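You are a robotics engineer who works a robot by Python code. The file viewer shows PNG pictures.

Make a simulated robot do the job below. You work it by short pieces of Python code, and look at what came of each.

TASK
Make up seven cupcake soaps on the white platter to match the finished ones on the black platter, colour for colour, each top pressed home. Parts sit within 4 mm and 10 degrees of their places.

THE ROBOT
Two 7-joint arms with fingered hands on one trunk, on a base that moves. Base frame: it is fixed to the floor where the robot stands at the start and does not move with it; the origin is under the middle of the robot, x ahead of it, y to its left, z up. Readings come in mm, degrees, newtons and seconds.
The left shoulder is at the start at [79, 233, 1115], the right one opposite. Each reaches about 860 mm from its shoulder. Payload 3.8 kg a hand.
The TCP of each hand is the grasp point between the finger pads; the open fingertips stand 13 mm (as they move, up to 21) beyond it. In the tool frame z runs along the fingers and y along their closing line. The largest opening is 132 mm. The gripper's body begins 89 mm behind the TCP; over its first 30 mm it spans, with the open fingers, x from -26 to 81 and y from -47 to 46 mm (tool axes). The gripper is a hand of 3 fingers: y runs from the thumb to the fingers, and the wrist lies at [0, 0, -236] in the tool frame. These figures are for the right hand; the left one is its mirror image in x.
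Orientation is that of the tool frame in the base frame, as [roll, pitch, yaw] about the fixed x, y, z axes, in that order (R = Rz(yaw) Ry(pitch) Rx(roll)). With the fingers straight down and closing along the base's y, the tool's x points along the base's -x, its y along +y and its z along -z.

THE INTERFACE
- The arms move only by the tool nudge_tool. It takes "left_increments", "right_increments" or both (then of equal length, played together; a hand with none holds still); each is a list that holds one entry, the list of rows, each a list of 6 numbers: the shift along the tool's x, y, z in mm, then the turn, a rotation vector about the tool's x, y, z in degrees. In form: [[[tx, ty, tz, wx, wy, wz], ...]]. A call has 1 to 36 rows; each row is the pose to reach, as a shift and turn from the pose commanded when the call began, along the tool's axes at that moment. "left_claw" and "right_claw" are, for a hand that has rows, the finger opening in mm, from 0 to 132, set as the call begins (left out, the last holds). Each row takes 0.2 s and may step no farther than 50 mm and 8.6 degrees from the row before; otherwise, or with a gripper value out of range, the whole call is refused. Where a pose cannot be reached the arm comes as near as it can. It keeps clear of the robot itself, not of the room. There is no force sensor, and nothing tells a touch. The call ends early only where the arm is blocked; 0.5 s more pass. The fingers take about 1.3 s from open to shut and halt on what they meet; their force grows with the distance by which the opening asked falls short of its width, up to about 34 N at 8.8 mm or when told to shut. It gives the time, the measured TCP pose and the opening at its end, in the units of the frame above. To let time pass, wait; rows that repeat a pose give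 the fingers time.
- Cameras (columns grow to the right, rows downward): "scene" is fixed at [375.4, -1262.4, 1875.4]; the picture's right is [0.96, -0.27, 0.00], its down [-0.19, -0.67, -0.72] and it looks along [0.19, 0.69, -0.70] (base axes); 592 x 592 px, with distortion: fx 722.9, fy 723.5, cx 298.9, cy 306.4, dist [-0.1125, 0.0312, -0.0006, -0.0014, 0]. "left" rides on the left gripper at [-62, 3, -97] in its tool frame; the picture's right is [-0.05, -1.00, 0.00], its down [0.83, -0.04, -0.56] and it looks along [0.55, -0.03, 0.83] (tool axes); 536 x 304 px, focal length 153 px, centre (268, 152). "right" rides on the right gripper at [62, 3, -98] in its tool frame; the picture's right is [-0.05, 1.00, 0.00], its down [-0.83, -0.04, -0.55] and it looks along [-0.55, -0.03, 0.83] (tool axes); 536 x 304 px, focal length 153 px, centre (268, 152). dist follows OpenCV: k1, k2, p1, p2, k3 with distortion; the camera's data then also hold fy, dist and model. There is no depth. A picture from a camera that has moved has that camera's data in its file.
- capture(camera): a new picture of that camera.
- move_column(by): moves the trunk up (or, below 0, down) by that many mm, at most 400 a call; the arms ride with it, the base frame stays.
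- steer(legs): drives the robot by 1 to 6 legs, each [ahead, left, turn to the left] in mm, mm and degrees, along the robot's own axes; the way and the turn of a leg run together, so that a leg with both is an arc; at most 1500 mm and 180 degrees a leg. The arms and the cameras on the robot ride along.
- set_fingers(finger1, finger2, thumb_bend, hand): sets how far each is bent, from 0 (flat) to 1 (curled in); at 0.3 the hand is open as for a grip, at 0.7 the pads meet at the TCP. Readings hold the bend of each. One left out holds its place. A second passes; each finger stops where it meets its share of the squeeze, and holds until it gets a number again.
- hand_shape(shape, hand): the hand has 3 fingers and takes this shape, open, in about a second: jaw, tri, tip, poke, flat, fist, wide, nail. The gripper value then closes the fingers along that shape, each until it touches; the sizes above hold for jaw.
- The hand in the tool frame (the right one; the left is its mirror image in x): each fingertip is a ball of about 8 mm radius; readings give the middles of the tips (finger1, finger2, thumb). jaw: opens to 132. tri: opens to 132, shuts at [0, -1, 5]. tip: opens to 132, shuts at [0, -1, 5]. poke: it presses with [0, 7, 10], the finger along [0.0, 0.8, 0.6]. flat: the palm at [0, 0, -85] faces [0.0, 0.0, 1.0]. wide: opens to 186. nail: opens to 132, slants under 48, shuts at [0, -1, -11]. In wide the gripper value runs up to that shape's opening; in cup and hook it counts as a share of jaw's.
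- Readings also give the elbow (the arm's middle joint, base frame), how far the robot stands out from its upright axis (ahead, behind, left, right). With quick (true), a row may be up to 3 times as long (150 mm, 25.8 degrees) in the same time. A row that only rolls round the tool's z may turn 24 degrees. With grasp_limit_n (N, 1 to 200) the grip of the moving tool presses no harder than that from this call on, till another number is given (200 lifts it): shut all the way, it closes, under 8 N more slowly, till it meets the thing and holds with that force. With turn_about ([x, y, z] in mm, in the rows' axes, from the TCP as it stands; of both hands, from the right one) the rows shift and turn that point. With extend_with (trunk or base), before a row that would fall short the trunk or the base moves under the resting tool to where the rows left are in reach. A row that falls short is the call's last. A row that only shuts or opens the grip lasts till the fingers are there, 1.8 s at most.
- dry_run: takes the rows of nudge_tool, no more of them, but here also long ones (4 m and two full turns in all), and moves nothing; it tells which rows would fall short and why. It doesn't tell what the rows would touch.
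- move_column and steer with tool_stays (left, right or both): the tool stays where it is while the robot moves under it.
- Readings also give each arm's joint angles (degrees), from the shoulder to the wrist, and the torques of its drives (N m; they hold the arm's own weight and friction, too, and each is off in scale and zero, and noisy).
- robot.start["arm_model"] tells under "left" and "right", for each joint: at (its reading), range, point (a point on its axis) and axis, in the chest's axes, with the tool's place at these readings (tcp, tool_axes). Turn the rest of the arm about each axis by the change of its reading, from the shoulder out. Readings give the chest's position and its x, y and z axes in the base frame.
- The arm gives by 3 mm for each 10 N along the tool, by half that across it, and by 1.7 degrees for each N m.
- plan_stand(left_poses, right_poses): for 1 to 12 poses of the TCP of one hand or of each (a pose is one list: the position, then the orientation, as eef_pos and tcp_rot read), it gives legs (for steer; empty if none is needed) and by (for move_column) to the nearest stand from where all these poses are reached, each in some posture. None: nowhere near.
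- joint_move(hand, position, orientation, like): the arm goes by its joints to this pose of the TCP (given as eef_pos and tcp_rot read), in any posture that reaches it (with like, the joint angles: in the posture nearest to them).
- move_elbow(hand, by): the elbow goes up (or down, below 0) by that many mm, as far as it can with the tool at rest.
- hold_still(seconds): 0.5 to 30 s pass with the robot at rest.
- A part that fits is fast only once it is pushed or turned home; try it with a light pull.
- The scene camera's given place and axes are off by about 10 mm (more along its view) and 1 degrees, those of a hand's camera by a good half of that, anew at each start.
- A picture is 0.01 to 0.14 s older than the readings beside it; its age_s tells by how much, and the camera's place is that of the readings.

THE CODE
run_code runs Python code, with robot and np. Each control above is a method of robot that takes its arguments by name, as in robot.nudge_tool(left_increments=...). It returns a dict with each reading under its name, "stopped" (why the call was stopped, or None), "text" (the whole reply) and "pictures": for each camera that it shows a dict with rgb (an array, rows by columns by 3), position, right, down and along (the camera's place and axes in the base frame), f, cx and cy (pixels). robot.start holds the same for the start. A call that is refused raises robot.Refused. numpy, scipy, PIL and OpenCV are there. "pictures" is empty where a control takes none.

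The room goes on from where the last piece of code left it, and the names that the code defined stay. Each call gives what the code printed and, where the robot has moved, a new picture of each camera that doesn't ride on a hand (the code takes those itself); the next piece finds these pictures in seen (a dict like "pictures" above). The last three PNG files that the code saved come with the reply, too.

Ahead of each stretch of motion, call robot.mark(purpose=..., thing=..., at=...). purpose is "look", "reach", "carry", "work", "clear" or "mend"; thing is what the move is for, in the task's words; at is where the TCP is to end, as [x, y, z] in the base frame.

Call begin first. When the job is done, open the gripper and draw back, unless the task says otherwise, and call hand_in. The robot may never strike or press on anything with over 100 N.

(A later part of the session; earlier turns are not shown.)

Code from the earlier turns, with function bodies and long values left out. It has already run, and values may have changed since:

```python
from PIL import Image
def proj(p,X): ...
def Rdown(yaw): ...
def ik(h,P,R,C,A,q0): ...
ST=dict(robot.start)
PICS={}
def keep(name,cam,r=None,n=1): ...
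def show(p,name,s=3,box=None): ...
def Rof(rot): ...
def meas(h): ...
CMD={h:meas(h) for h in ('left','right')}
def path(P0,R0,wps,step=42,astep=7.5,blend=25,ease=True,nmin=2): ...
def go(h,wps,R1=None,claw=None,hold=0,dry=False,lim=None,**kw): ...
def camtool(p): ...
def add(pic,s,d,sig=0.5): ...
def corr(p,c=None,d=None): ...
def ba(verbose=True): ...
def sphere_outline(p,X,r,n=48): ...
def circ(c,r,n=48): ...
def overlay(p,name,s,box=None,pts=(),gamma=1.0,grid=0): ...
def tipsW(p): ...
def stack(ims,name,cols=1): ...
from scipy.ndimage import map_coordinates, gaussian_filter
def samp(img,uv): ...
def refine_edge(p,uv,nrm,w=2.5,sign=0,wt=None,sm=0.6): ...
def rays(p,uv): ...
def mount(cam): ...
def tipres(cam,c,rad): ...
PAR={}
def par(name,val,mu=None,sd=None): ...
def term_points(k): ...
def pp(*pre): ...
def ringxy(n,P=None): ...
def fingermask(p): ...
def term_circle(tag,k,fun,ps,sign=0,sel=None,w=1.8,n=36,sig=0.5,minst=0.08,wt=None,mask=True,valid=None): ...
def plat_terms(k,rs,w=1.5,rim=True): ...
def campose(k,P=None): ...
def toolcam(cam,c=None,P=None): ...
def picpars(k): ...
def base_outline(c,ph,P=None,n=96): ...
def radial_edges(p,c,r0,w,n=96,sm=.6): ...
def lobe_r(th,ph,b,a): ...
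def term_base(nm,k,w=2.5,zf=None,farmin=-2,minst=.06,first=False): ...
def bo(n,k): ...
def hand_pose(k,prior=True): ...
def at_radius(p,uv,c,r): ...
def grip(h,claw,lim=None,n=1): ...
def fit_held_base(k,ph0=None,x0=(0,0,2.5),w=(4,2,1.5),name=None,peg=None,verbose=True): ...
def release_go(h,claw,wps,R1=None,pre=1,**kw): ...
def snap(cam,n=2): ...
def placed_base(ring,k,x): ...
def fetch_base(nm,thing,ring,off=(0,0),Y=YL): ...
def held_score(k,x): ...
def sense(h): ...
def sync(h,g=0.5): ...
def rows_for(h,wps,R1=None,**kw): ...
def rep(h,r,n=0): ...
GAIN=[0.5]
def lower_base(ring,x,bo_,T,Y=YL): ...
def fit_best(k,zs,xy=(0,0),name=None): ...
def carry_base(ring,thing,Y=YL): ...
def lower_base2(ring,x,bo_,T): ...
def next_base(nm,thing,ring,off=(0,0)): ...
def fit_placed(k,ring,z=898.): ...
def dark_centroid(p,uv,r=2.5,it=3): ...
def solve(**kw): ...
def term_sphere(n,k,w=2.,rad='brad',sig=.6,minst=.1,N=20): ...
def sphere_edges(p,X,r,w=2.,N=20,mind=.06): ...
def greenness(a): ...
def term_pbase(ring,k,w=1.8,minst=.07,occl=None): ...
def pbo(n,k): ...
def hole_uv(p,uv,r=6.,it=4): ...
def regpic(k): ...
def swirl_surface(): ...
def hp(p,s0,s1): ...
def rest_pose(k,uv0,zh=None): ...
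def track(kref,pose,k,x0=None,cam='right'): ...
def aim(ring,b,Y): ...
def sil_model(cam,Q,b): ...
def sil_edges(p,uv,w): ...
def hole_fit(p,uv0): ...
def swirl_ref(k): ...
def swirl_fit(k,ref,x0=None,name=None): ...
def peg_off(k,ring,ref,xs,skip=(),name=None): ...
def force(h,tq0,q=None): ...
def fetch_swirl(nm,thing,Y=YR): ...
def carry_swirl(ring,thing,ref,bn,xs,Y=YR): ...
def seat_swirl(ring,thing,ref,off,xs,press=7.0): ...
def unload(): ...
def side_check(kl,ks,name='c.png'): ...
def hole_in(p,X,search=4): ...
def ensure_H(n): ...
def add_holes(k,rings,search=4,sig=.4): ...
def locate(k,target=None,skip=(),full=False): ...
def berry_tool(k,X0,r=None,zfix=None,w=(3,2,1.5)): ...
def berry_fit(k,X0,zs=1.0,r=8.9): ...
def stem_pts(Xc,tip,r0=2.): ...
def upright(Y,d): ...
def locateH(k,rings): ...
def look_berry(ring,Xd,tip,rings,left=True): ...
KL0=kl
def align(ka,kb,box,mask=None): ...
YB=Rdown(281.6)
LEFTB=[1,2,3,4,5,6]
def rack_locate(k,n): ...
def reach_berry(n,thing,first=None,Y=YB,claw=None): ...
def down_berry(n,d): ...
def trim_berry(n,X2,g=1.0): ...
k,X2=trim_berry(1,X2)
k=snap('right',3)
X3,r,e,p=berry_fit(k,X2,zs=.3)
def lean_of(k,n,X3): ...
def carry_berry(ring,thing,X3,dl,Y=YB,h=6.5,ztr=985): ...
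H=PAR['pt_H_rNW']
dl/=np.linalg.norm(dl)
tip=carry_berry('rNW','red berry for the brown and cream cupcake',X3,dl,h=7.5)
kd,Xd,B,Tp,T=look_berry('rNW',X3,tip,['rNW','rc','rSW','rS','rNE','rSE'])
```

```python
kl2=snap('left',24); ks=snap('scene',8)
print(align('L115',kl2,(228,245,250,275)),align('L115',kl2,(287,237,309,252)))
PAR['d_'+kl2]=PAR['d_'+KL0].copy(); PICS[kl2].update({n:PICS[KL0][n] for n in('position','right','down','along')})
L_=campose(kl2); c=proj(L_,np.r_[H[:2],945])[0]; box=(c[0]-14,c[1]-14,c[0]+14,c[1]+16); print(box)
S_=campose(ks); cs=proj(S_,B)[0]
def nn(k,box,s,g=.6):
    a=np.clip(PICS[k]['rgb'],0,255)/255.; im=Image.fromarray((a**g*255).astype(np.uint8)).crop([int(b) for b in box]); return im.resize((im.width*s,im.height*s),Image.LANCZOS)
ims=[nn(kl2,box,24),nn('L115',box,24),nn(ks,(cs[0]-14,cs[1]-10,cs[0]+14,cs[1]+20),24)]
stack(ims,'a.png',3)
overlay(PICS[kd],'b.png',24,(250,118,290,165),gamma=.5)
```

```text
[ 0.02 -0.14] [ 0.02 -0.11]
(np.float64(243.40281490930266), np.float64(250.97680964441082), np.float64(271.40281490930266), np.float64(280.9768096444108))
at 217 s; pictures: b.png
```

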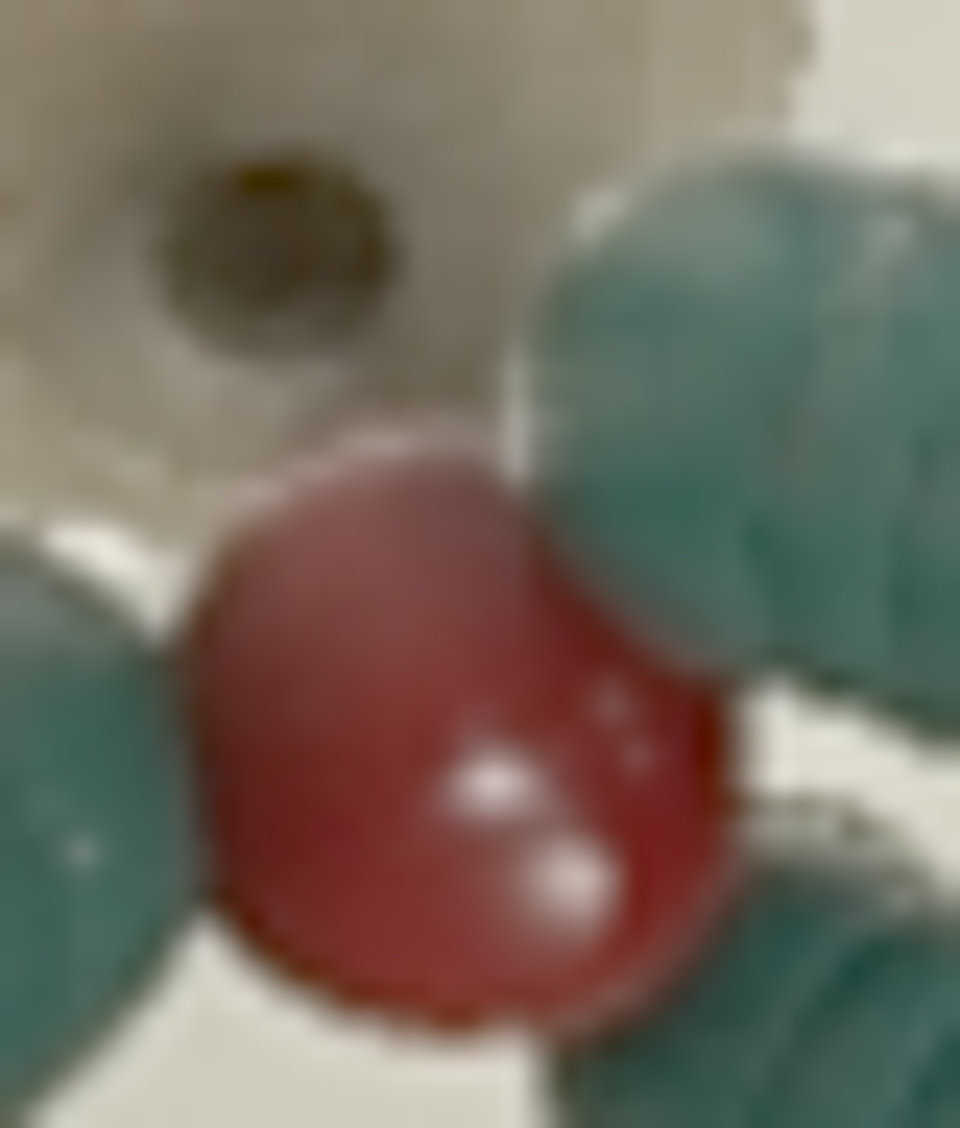

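```python
ims=[nn(kl2,box,20),nn('L115',box,20),nn(ks,(cs[0]-14,cs[1]-10,cs[0]+14,cs[1]+20),20)]
print([i.size for i in ims])
stack(ims,'c.png',3)
```

```text
[(560, 600), (560, 600), (560, 600)]
at 217 s; pictures: c.png
```

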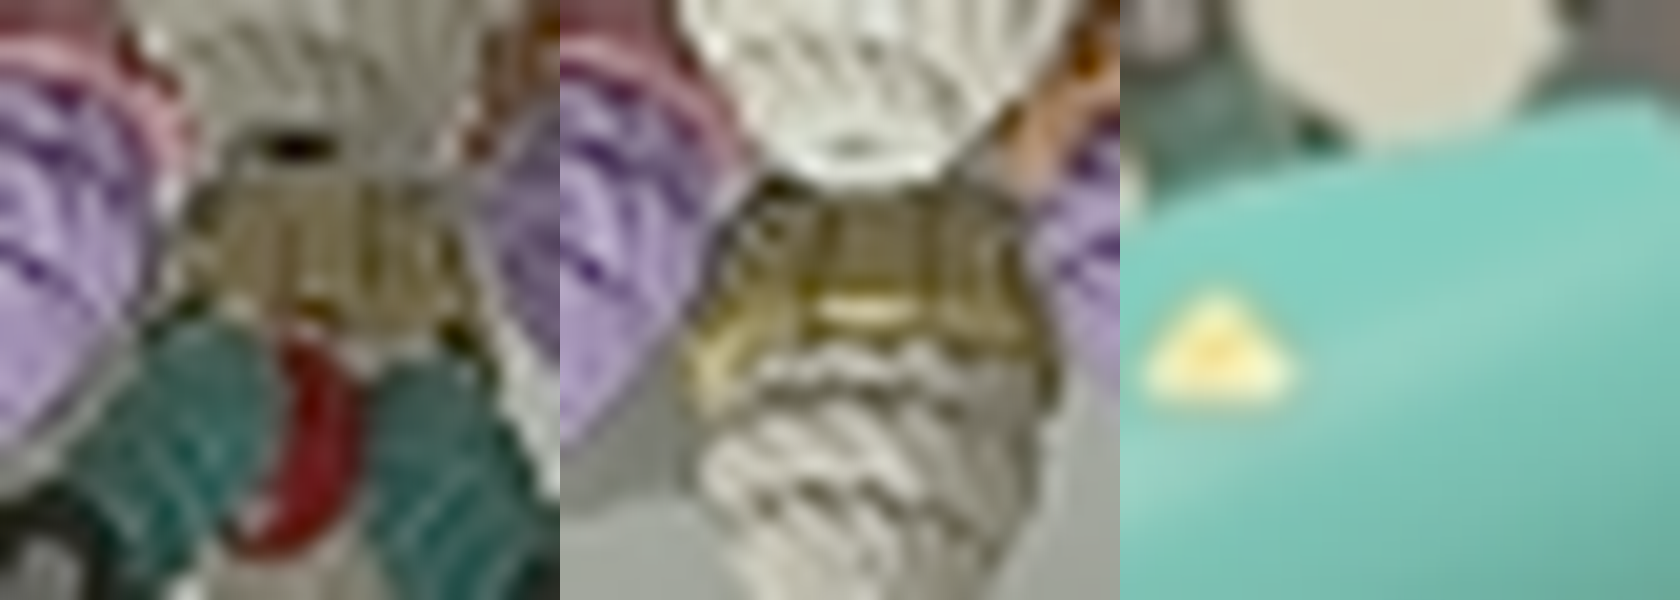

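```python
kd2=snap('right',24)
def enh(k,box,s,roi,pts=(),sig=.4):
    a=gaussian_filter(PICS[k]['rgb'].astype(float),(sig,sig,0))+3; l=np.log(a); box=[int(b) for b in box]; roi=[int(b) for b in roi]
    outs=[]
    for f in (l.mean(2),l[...,0]-l[...,1],l[...,1]-l[...,2]):
        r=f[roi[1]:roi[3],roi[0]:roi[2]]; lo,hi=np.percentile(r,[3,85]); lo,hi=lo-.2*(hi-lo),hi+.4*(hi-lo)
        g=np.clip((f-lo)/(hi-lo),0,1)*255; outs.append(overlay({'rgb':g[...,None].repeat(3,2)},None,s,box,pts))
    return outs
P_=campose(kd)
ims=enh(kd2,(252,120,282,150),18,(256,131,270,137),[proj(P_,circ(H,3,16)),proj(P_,stem_pts(B,Tp))])+enh(kl2,(243,251,273,281),18,(253,260,264,267),[proj(L_,[H]),proj(L_,[Tp,B])])
stack(ims,'a.png',3)
```

```text
at 217 s; pictures: a.png
```

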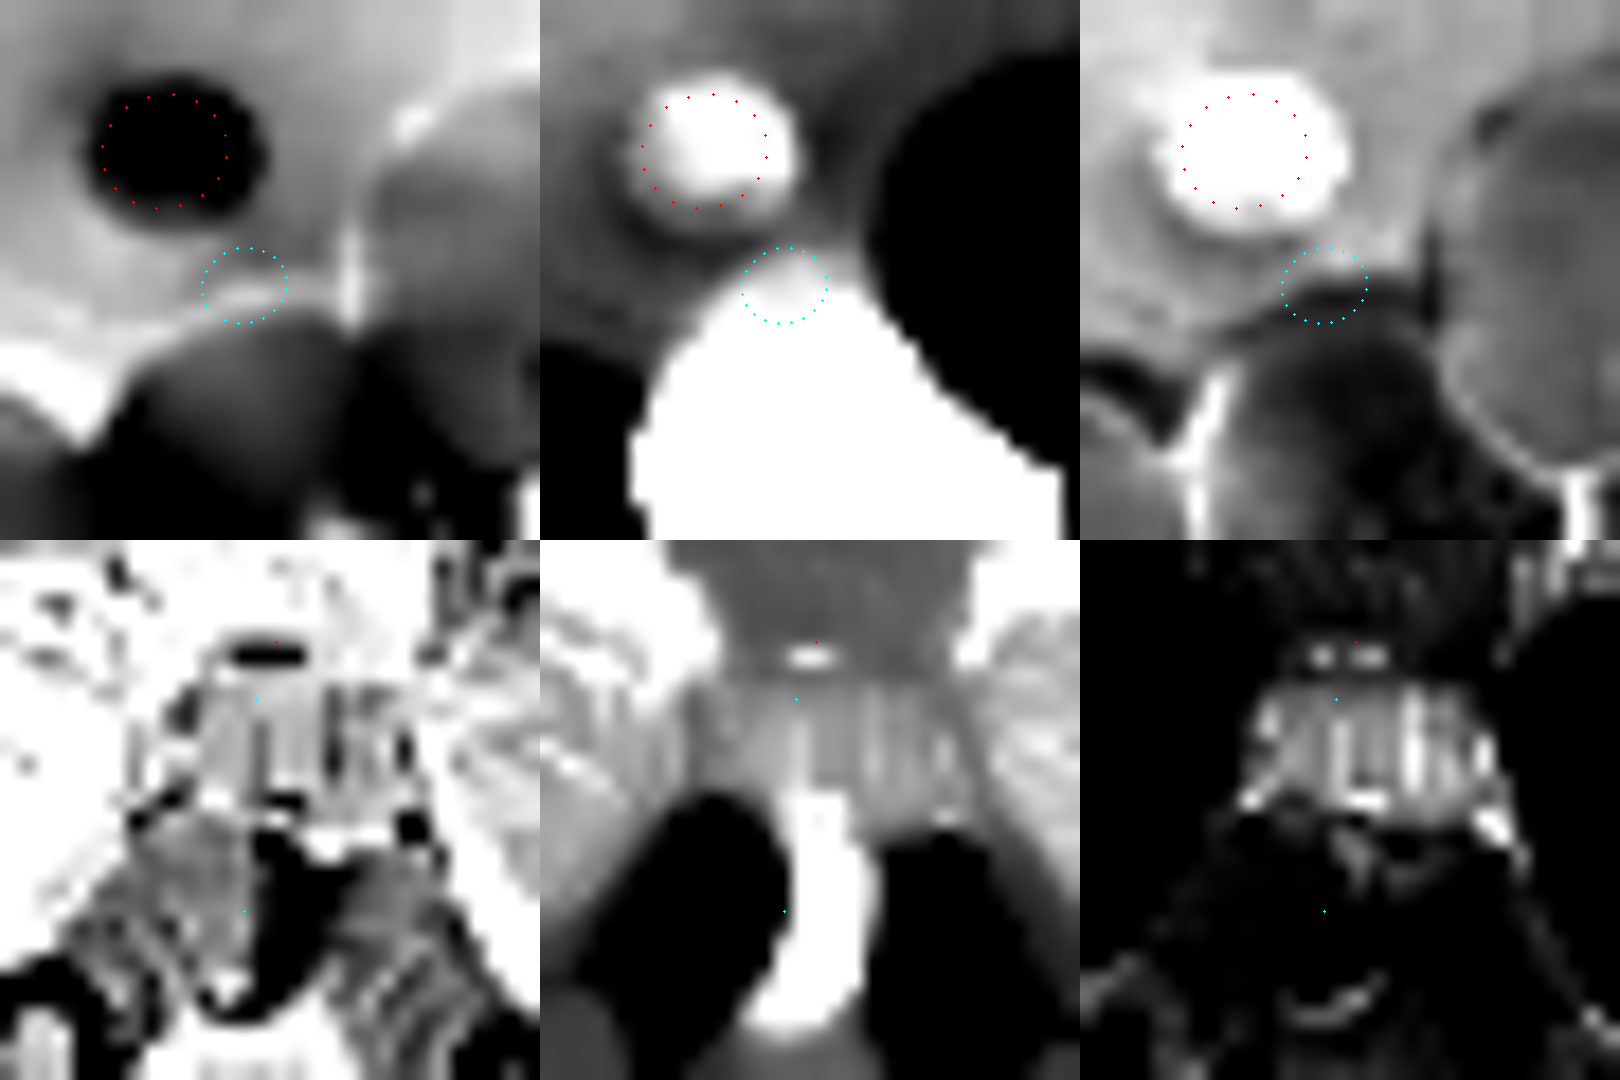

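```python
GAIN[0]=0
go('right',[CMD['right'][0]+[2.6,-2.6,-5.3]],nmin=1)
def look2(ring,Xd,dl,rings):
    kd=snap('right',10); X2,rr,e,p=berry_fit(kd,Xd,zs=.3); locateH(kd,rings)
    T,R=hand_pose(kd,False); B=T+R@X2; Tp=B+R@(20*dl); H=PAR['pt_H_'+ring]
    print(kd,'berry tool',X2,'berry-H',B-H,'tip-H',Tp-H,'T-CMD',T-CMD['right'][0],'tips',np.round(PICS[kd]['tips'],1).tolist())
    P_=campose(kd); ims=[overlay(P_,None,18,(245,112,295,165),[proj(P_,circ(H,4,16)),proj(P_,stem_pts(B,Tp)),proj(P_,sphere_outline(P_,B,8.9,24))],gamma=.55)]
    kl=snap('left',16); PAR['d_'+kl]=PAR['d_'+KL0].copy(); PICS[kl].update({n:PICS[KL0][n] for n in('position','right','down','along')})
    L_=campose(kl); L_['cx']-=.4; L_['cy']+=.6; c=proj(L_,np.r_[H[:2],942])[0]; ims.append(overlay(L_,None,26,(c[0]-17,c[1]-19,c[0]+17,c[1]+17),[proj(L_,sphere_outline(L_,B,9,24)),proj(L_,[Tp]),proj(L_,[H])],gamma=.6))
    stack(ims,'a.png',2); return kd,kl,X2,B,Tp,T
kd,kl,Xd,B,Tp,T=look2('rNW',Xd,dl,['rc','rSW','rNE'])
```

```text
t=218.0 n=1 stop=None P=[525.23  15.63 956.28] err=[-1.52  0.9  -0.7 ] rerr=[0.08, 0.01, -0.02] open=10.5 q=[114.5, 30.3, -65.5, 80.9, -79.5, 98.7, 80.4] trunk=79.0
locate R125 [-0.1, -0.39, -0.1] {'H_rNE': [0.1, -0.0]}
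R125 berry tool [-0.26  2.89  5.78] berry-H [ 0.34 -0.7  21.5 ] tip-H [ 0.36 -0.77  1.5 ] T-CMD [-1.37  0.5  -0.89] tips [[12.6, 12.5, 5.2], [-11.2, 12.1, 4.5], [0.2, -13.0, 2.9]]
at 218 s; pictures: scene, a.png
```

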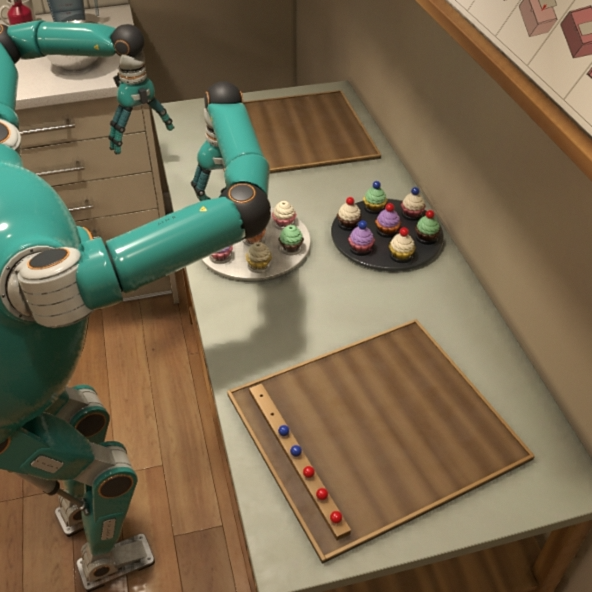

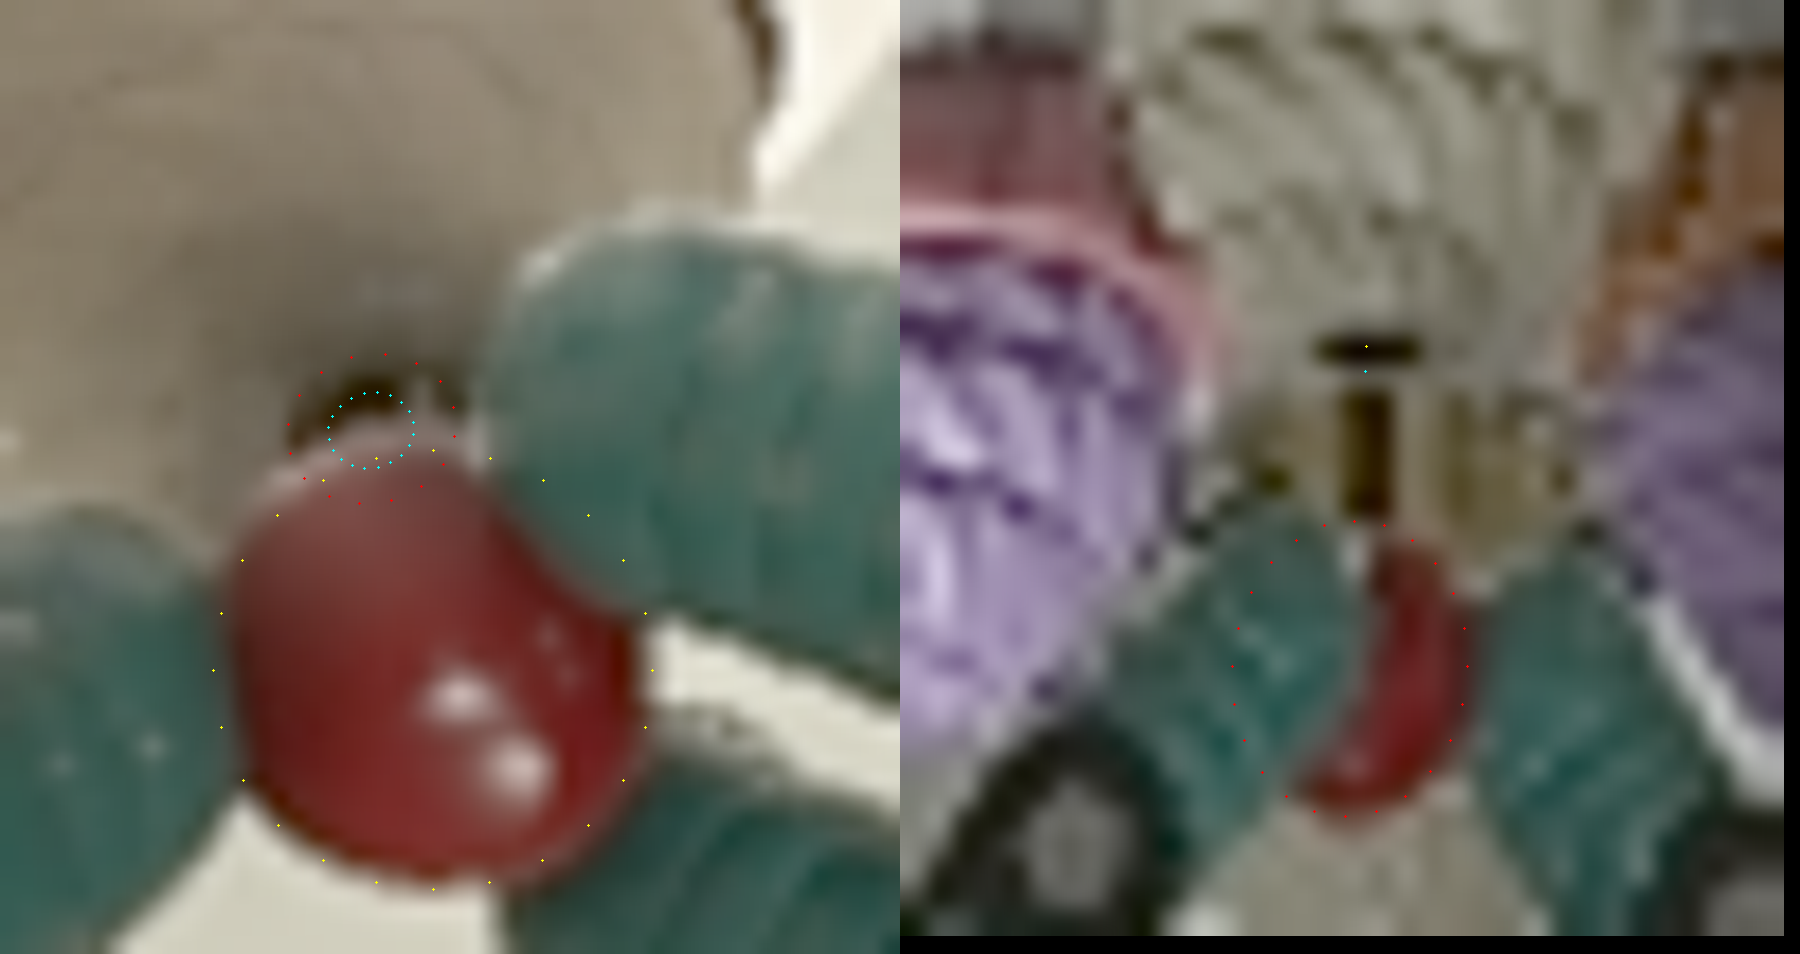

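```python
robot.mark(purpose='work',thing='red berry into the cream top',at=list(T+[0,0,-12]))
tq=np.array(ST['right_joint torques']); P0=CMD['right'][0]
go('right',[P0+[-.2,.5,-3],P0+[-.3,.6,-12.3]],nmin=4,ease=False,blend=1)
print('F',force('right',tq))
kd,kl,Xd2,B,Tp,T=look2('rNW',Xd,dl,['rc','rSW','rNE'])
```

```text
t=219.1 n=4 stop=None P=[525.19  15.66 944.43] err=[-1.25  0.33 -0.25] rerr=[-0.04, -0.04, 0.05] open=10.5 q=[113.5, 30.2, -66.1, 81.4, -80.3, 97.8, 80.4] trunk=79.0
F [ 0.68 -0.41 -0.08]
locate R127 [0.06, -0.44, 0.19] {}
R127 berry tool [-0.35  2.98  5.77] berry-H [-0.04 -0.51  9.44] tip-H [ -0.02  -0.59 -10.56] T-CMD [-1.35  0.03 -0.67] tips [[12.6, 12.5, 5.2], [-11.2, 12.1, 4.5], [0.2, -13.0, 2.9]]
at 219 s; pictures: scene, a.png
```

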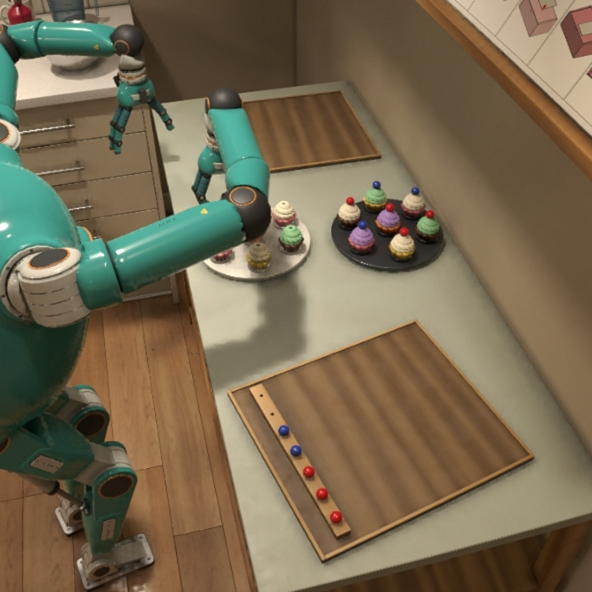

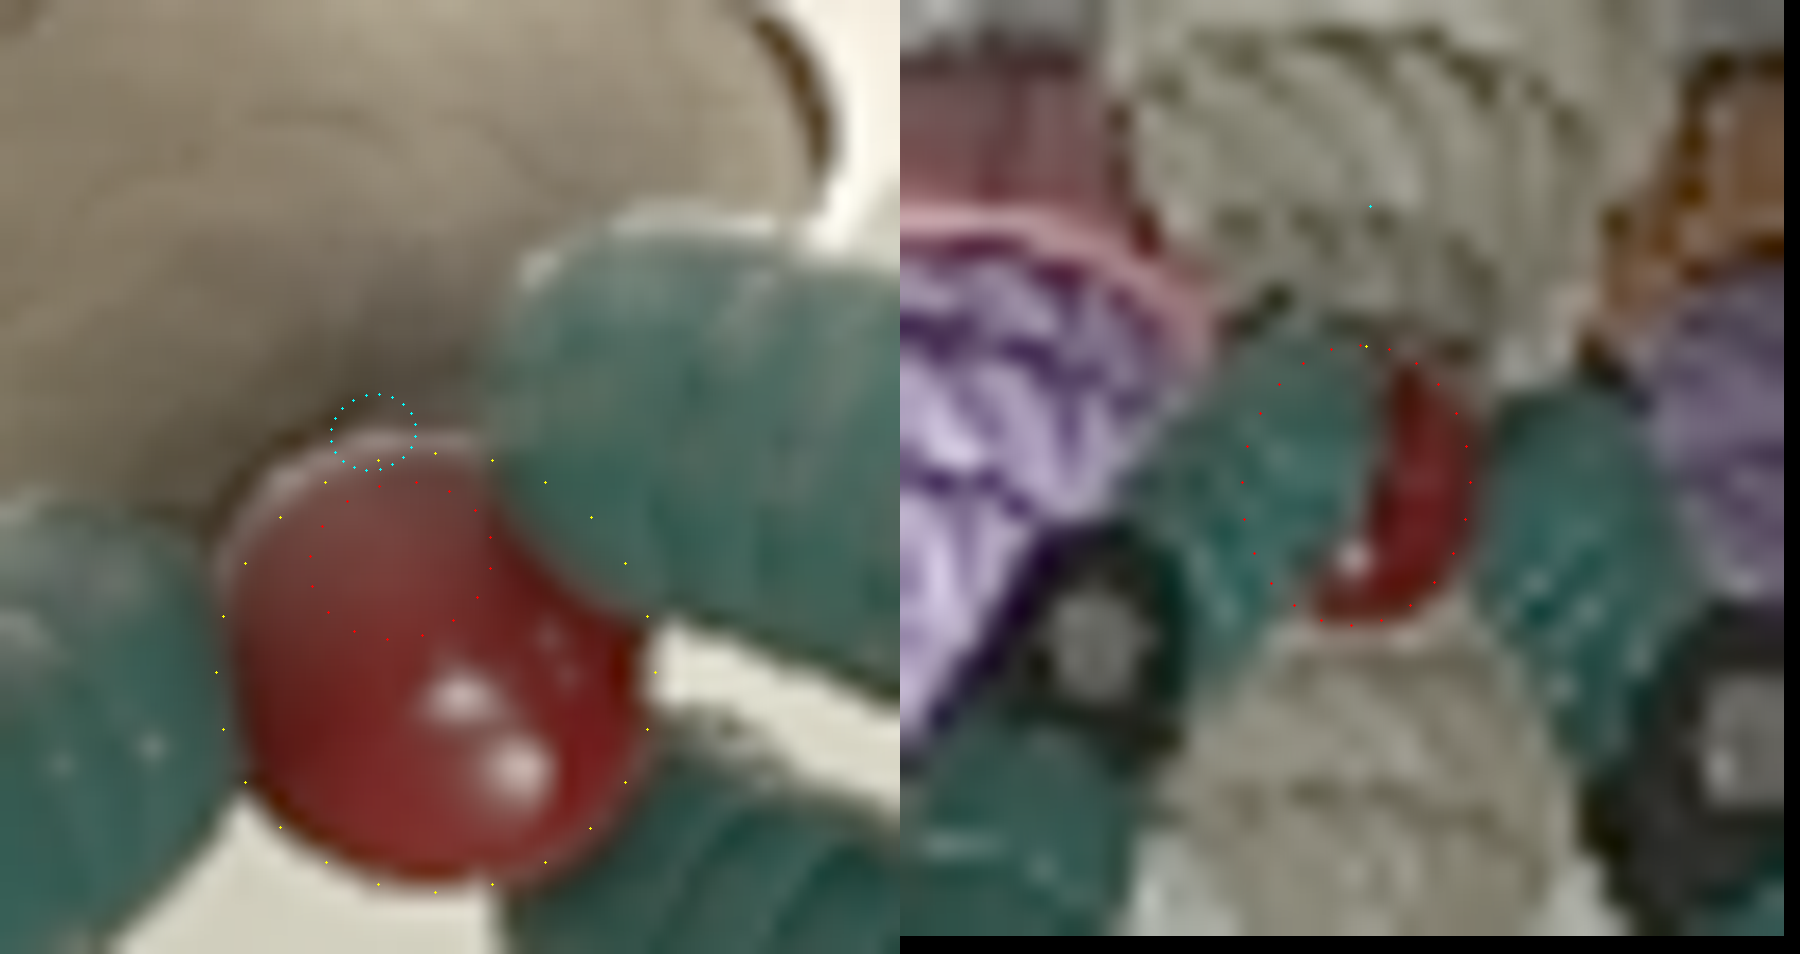

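```python
tq=np.array(ST['right_joint torques']); P0=CMD['right'][0].copy(); Pin=P0.copy()
go('right',[P0+[0,0,-9.5]],nmin=4,ease=False,claw=0,lim=16)
print('F',force('right',tq))
kd,kl,Xd3,B,Tp,T=look2('rNW',Xd2,dl,['rc','rSW','rNE'])
```

```text
t=220.4 n=4 stop=None P=[524.48  16.52 941.54] err=[-1.96  1.19  6.35] rerr=[0.3, -0.14, 0.05] open=11.3 q=[113.1, 30.3, -66.2, 81.6, -80.7, 97.3, 80.2] trunk=79.0
F [-0.85  0.96 14.15]
locate R129 [-0.74, -0.88, 0.29] {}
R129 berry tool [-1.5   3.75  5.75] berry-H [-0.83  1.14  6.23] tip-H [ -0.74   1.15 -13.77] T-CMD [-1.18  0.69  5.45] tips [[12.6, 12.5, 5.2], [-11.8, 12.0, 3.9], [0.0, -11.2, 2.8]]
at 220 s; pictures: scene, a.png
```

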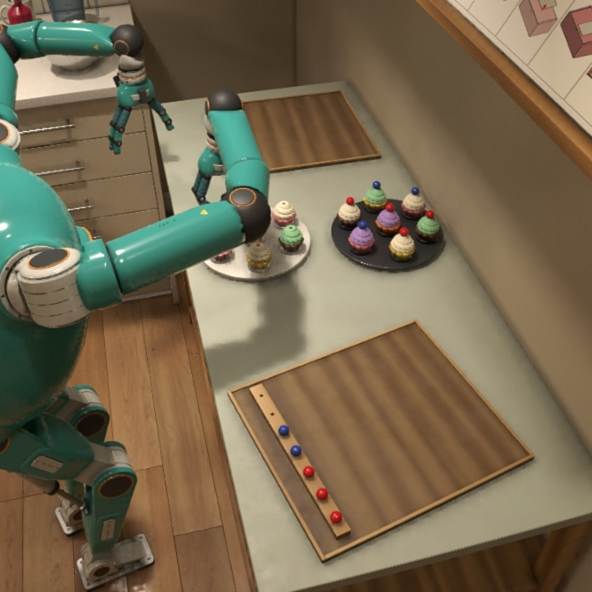

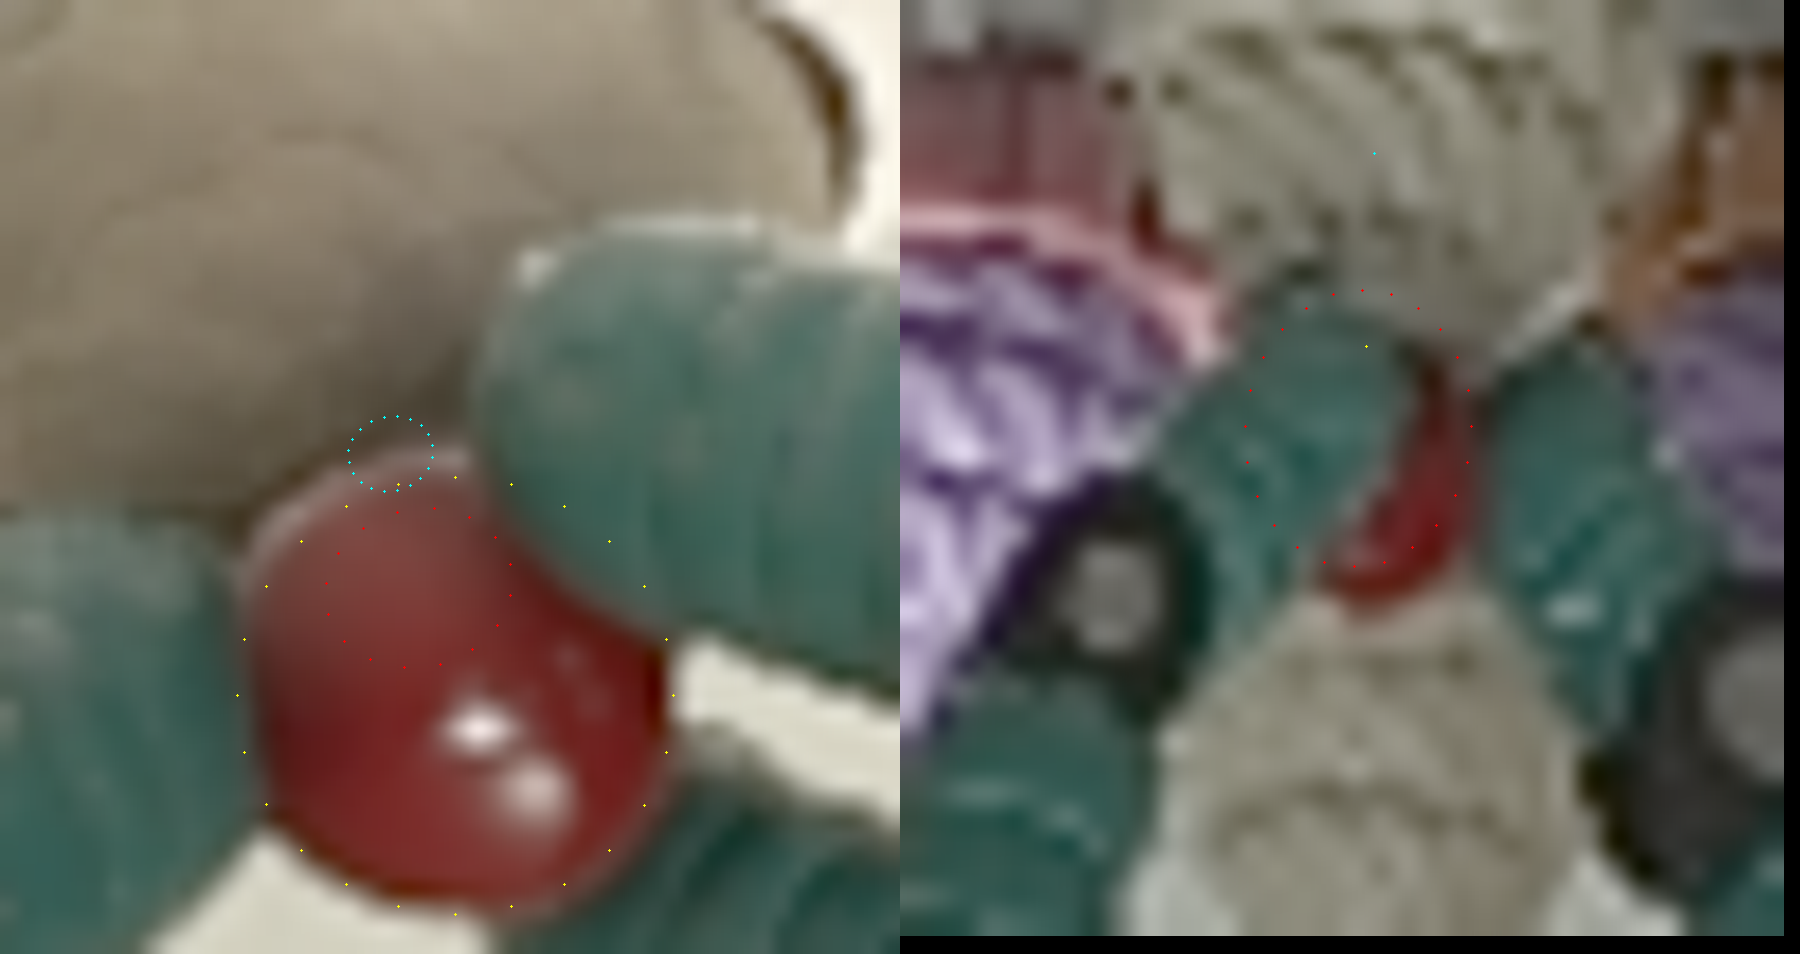

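```python
klp=kl
go('right',[Pin+[0,0,2.0]],nmin=2,ease=False)
print('F',force('right',tq))
kd,kl,Xd4,B,Tp,T=look2('rNW',[-.3,3.7,3.9],dl,['rc','rSW','rNE'])
for ka in ['L123','L126','L128',klp,kl]:
    ref=align('L123',ka,(287,237,309,252)); print(ka,ref,'NW top',align('L123',ka,(249,239,269,251))-ref,'NW base',align('L123',ka,(250,229,268,238))-ref)
```

```text
t=221.2 n=2 stop=None P=[524.94  15.72 945.31] err=[-1.5   0.39 -1.38] rerr=[-0.24, 0.12, -0.04] open=10.7 q=[113.6, 30.3, -66.0, 81.3, -80.2, 97.9, 80.3] trunk=79.0
F [-0.57  0.95 -1.8 ]
locate R131 [-0.26, -0.23, 0.12] {}
R131 berry tool [0.52 3.44 3.9 ] berry-H [ 0.07 -1.2  12.33] tip-H [ 0.11 -1.27 -7.67] T-CMD [-1.24  0.3  -1.66] tips [[12.6, 12.5, 5.2], [-11.4, 11.9, 4.8], [0.0, -11.2, 2.8]]
Traceback (most recent call last):
  File "code94", line 6, in <module>
    ref=align('L123',ka,(287,237,309,252)); print(ka,ref,'NW top',align('L123',ka,(249,239,269,251))-ref,'NW base',align('L123',ka,(250,229,268,238))-ref)
  File "code77", line 4, in align
    A=PICS[ka]['rgb'].astype(np.float32).mean(2); B=PICS[kb]['rgb'].astype(np.float32).mean(2)
      ~~~~^^^^
KeyError: 'L123'
at 221 s; pictures: scene, a.png
```

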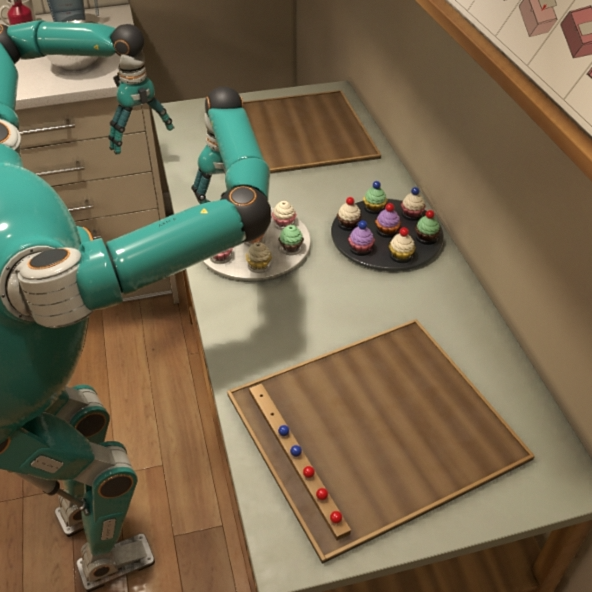

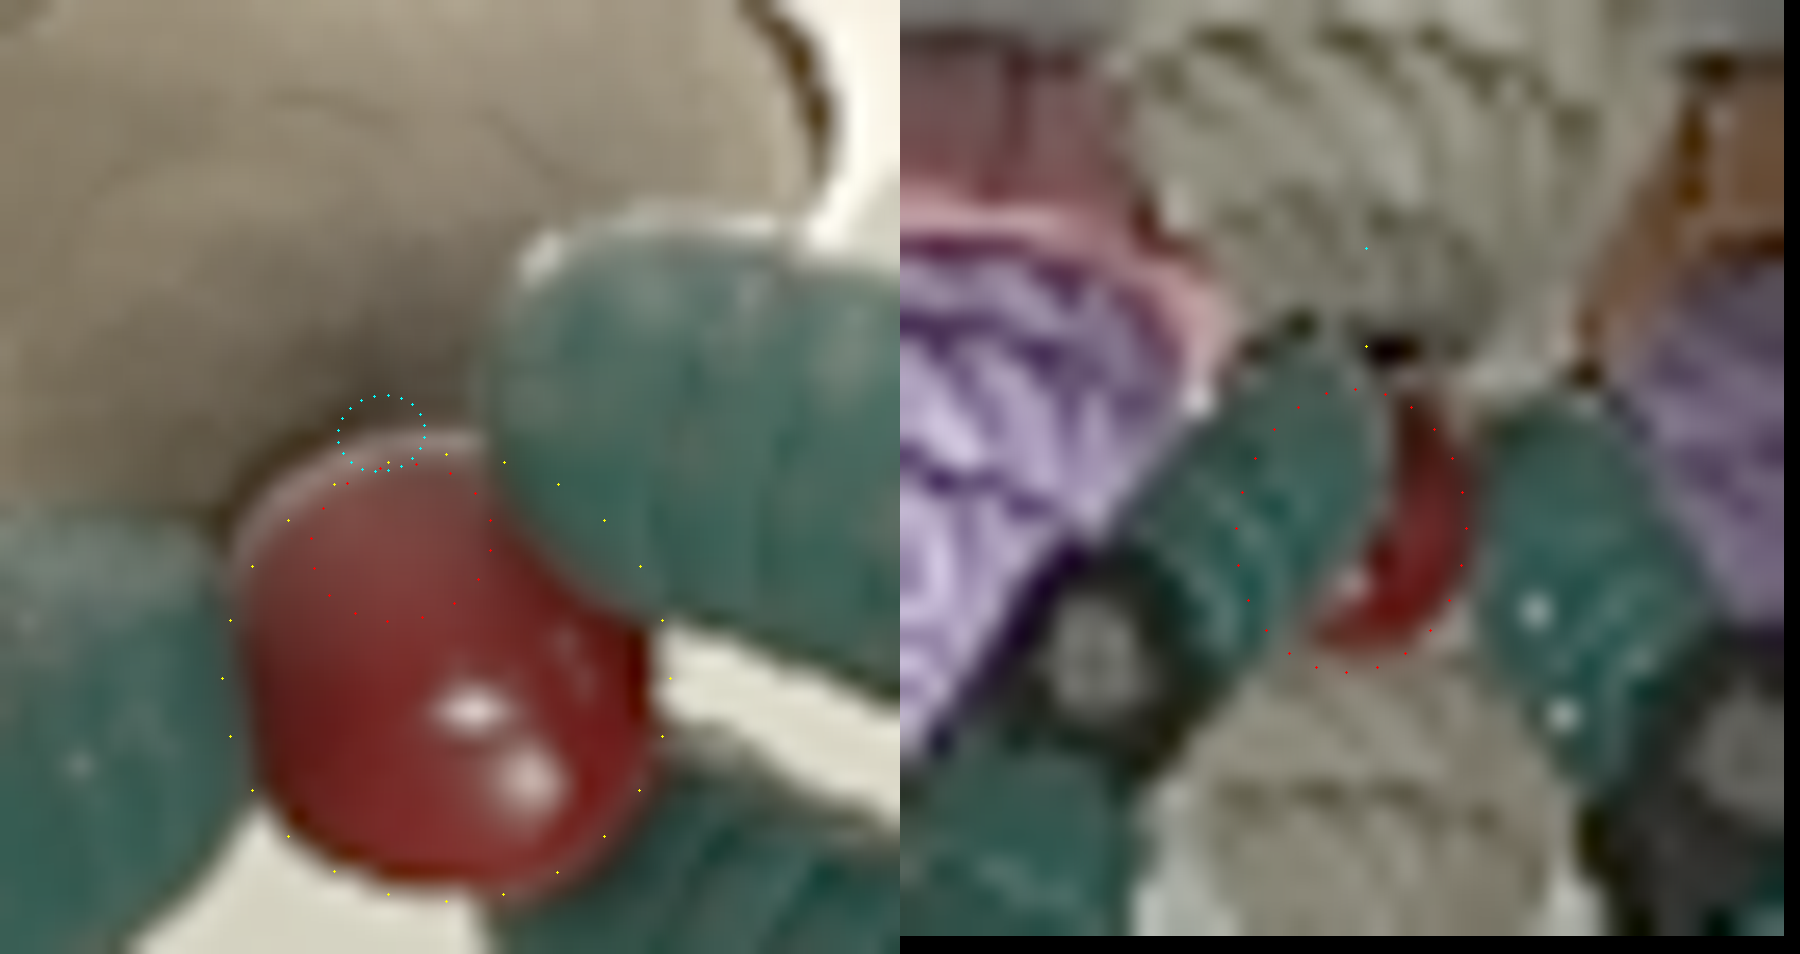

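```python
GAIN[0]=0
robot.mark(purpose='clear',thing='red berry on the cream top',at=[525,10,975])
go('right',[CMD['right'][0]+[0,0,-2.2]],nmin=1)
P0=CMD['right'][0]; GB=np.array([0,3.0,6.3])
k,d=reach_berry(2,'blue berry for the pink and cream cupcake',first=np.r_[P0[:2],984],claw=32)
kl=snap('left',8); overlay(PICS[kl],'b.png',8,(200,190,370,304),gamma=.65)
```

```text
t=221.7 n=1 stop=None P=[525.09  16.89 942.59] err=[-1.36  1.56 -1.89] rerr=[-0.08, -0.01, -0.04] open=10.8 q=[113.4, 30.2, -66.2, 81.4, -80.4, 97.7, 80.3] trunk=79.0
t=226.6 n=18 stop=None P=[ 532.1  -555.65  921.86] err=[-0.27  0.91 -0.14] rerr=[0.23, -0.0, 0.14] open=31.2 q=[80.4, 128.0, -71.1, 118.0, -69.2, 71.3, 13.7] trunk=79.0
locate R133 [0.58, -0.23, -0.44, -0.01, -0.02, -0.02]
to grasp [  0.81  -0.38 -24.45] tilt [ 0.01 -0.21 -0.15]
at 227 s; pictures: scene, a.png, b.png
```

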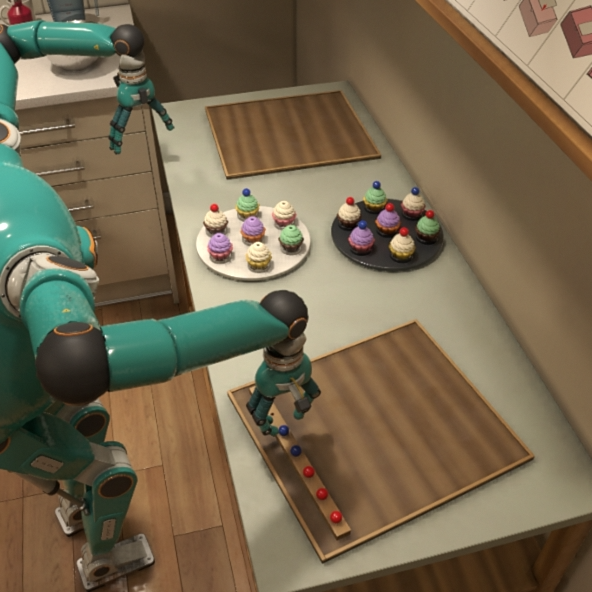

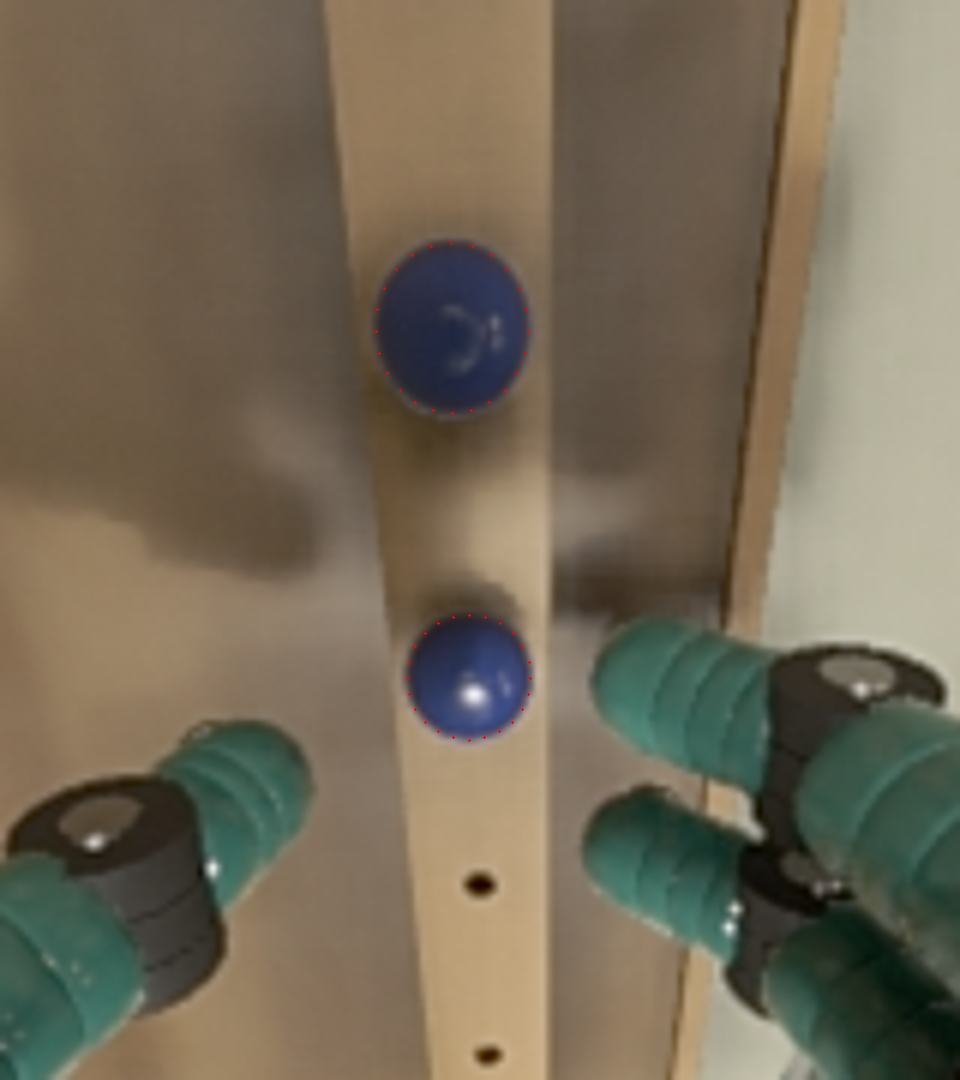

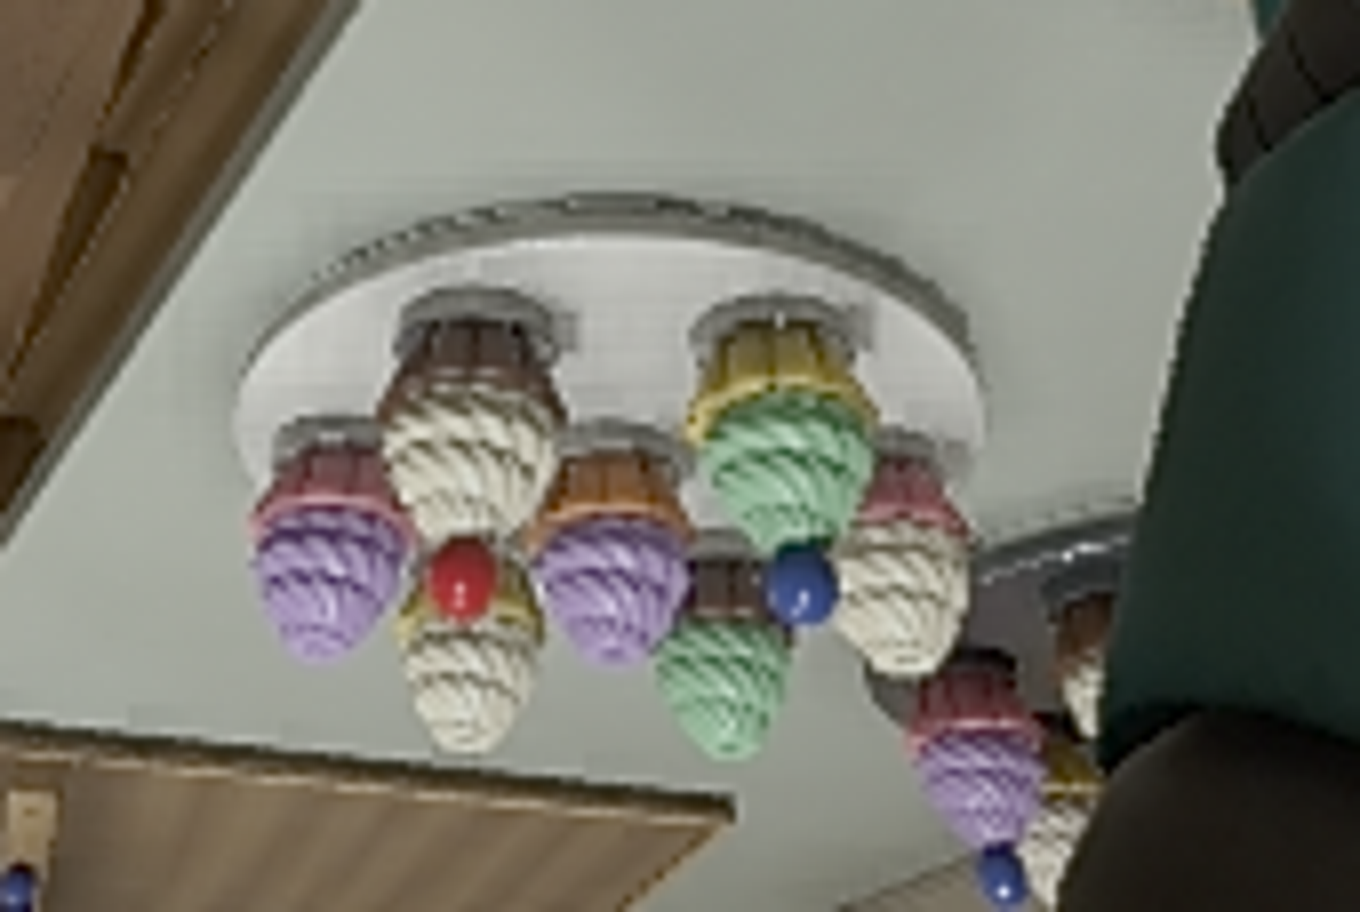

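```python
def take_berry(n,d,dz=-.8):
    k,X2=down_berry(n,d+[0,0,dz])
    if abs(X2[0]-.2)>1.0 or abs(X2[1]-GB[1])>1.3 or not 5.3<X2[2]<7.4: k,X2=trim_berry(n,X2,1.15)
    assert abs(X2[0]-.2)<1.3 and abs(X2[1]-GB[1])<1.6 and 4.8<X2[2]<7.8
    grip('right',0,6)
    k=snap('right',3); X3,r,e,p=berry_fit(k,X2,zs=.3); print('gripped',X3,r)
    overlay(p,'a.png',8,(210,90,330,190),[proj(p,sphere_outline(p,X3,8.9,24)),e,proj(p,PICS[k]['tips'])],gamma=.7)
    dl=lean_of(k,n,X3); return k,X3,dl
k,X3,dl=take_berry(2,d)
```

```text
t=227.6 n=3 stop=None P=[ 532.68 -556.22  895.05] err=[-0.38  0.37 -1.64] rerr=[-0.12, 0.05, 0.01] open=31.2 q=[78.2, 126.3, -73.3, 118.3, -71.4, 66.9, 14.5] trunk=79.0
locate R135 [-0.35, -0.05, -0.71, 0.0, 0.02, -0.01]
berry in tool [-0.17  3.74  4.28] [-0.18  3.8   4.27] 8.92 T [ 533.13 -556.59  895.61]
t=228.1 n=1 stop=None P=[ 531.59 -556.31  898.44] err=[-0.54  0.27 -0.59] rerr=[-0.08, -0.01, -0.05] open=31.2 q=[78.3, 126.7, -73.1, 118.5, -71.1, 67.2, 14.4] trunk=79.0
locate R136 [-0.19, 0.02, -0.52, 0.0, 0.02, -0.01]
berry in tool [0.13 2.5  7.55] [0.07 2.56 7.54] 8.95 T [ 531.85 -556.54  898.88]
t=229.4 n=0 stop=None P=[ 531.74 -556.3   898.49] err=[-0.39  0.28 -0.54] rerr=[0.01, -0.0, -0.0] open=8.8 q=[78.3, 126.7, -73.1, 118.5, -71.1, 67.3, 14.4] trunk=79.0
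[[11.9, 13.3, 5.2], [-12.2, 13.9, 4.5], [-0.5, -13.8, 4.0]] [0.67, 0.67, 0.68]
gripped [-0.59  3.21  7.53] 8.985497678640016
locate R137 [-0.17, -0.15, -0.05, -0.01, 0.01, 0.0]
berry shifted (tool axes) [-0.82  0.6   0.41]
at 229 s; pictures: scene, a.png
```

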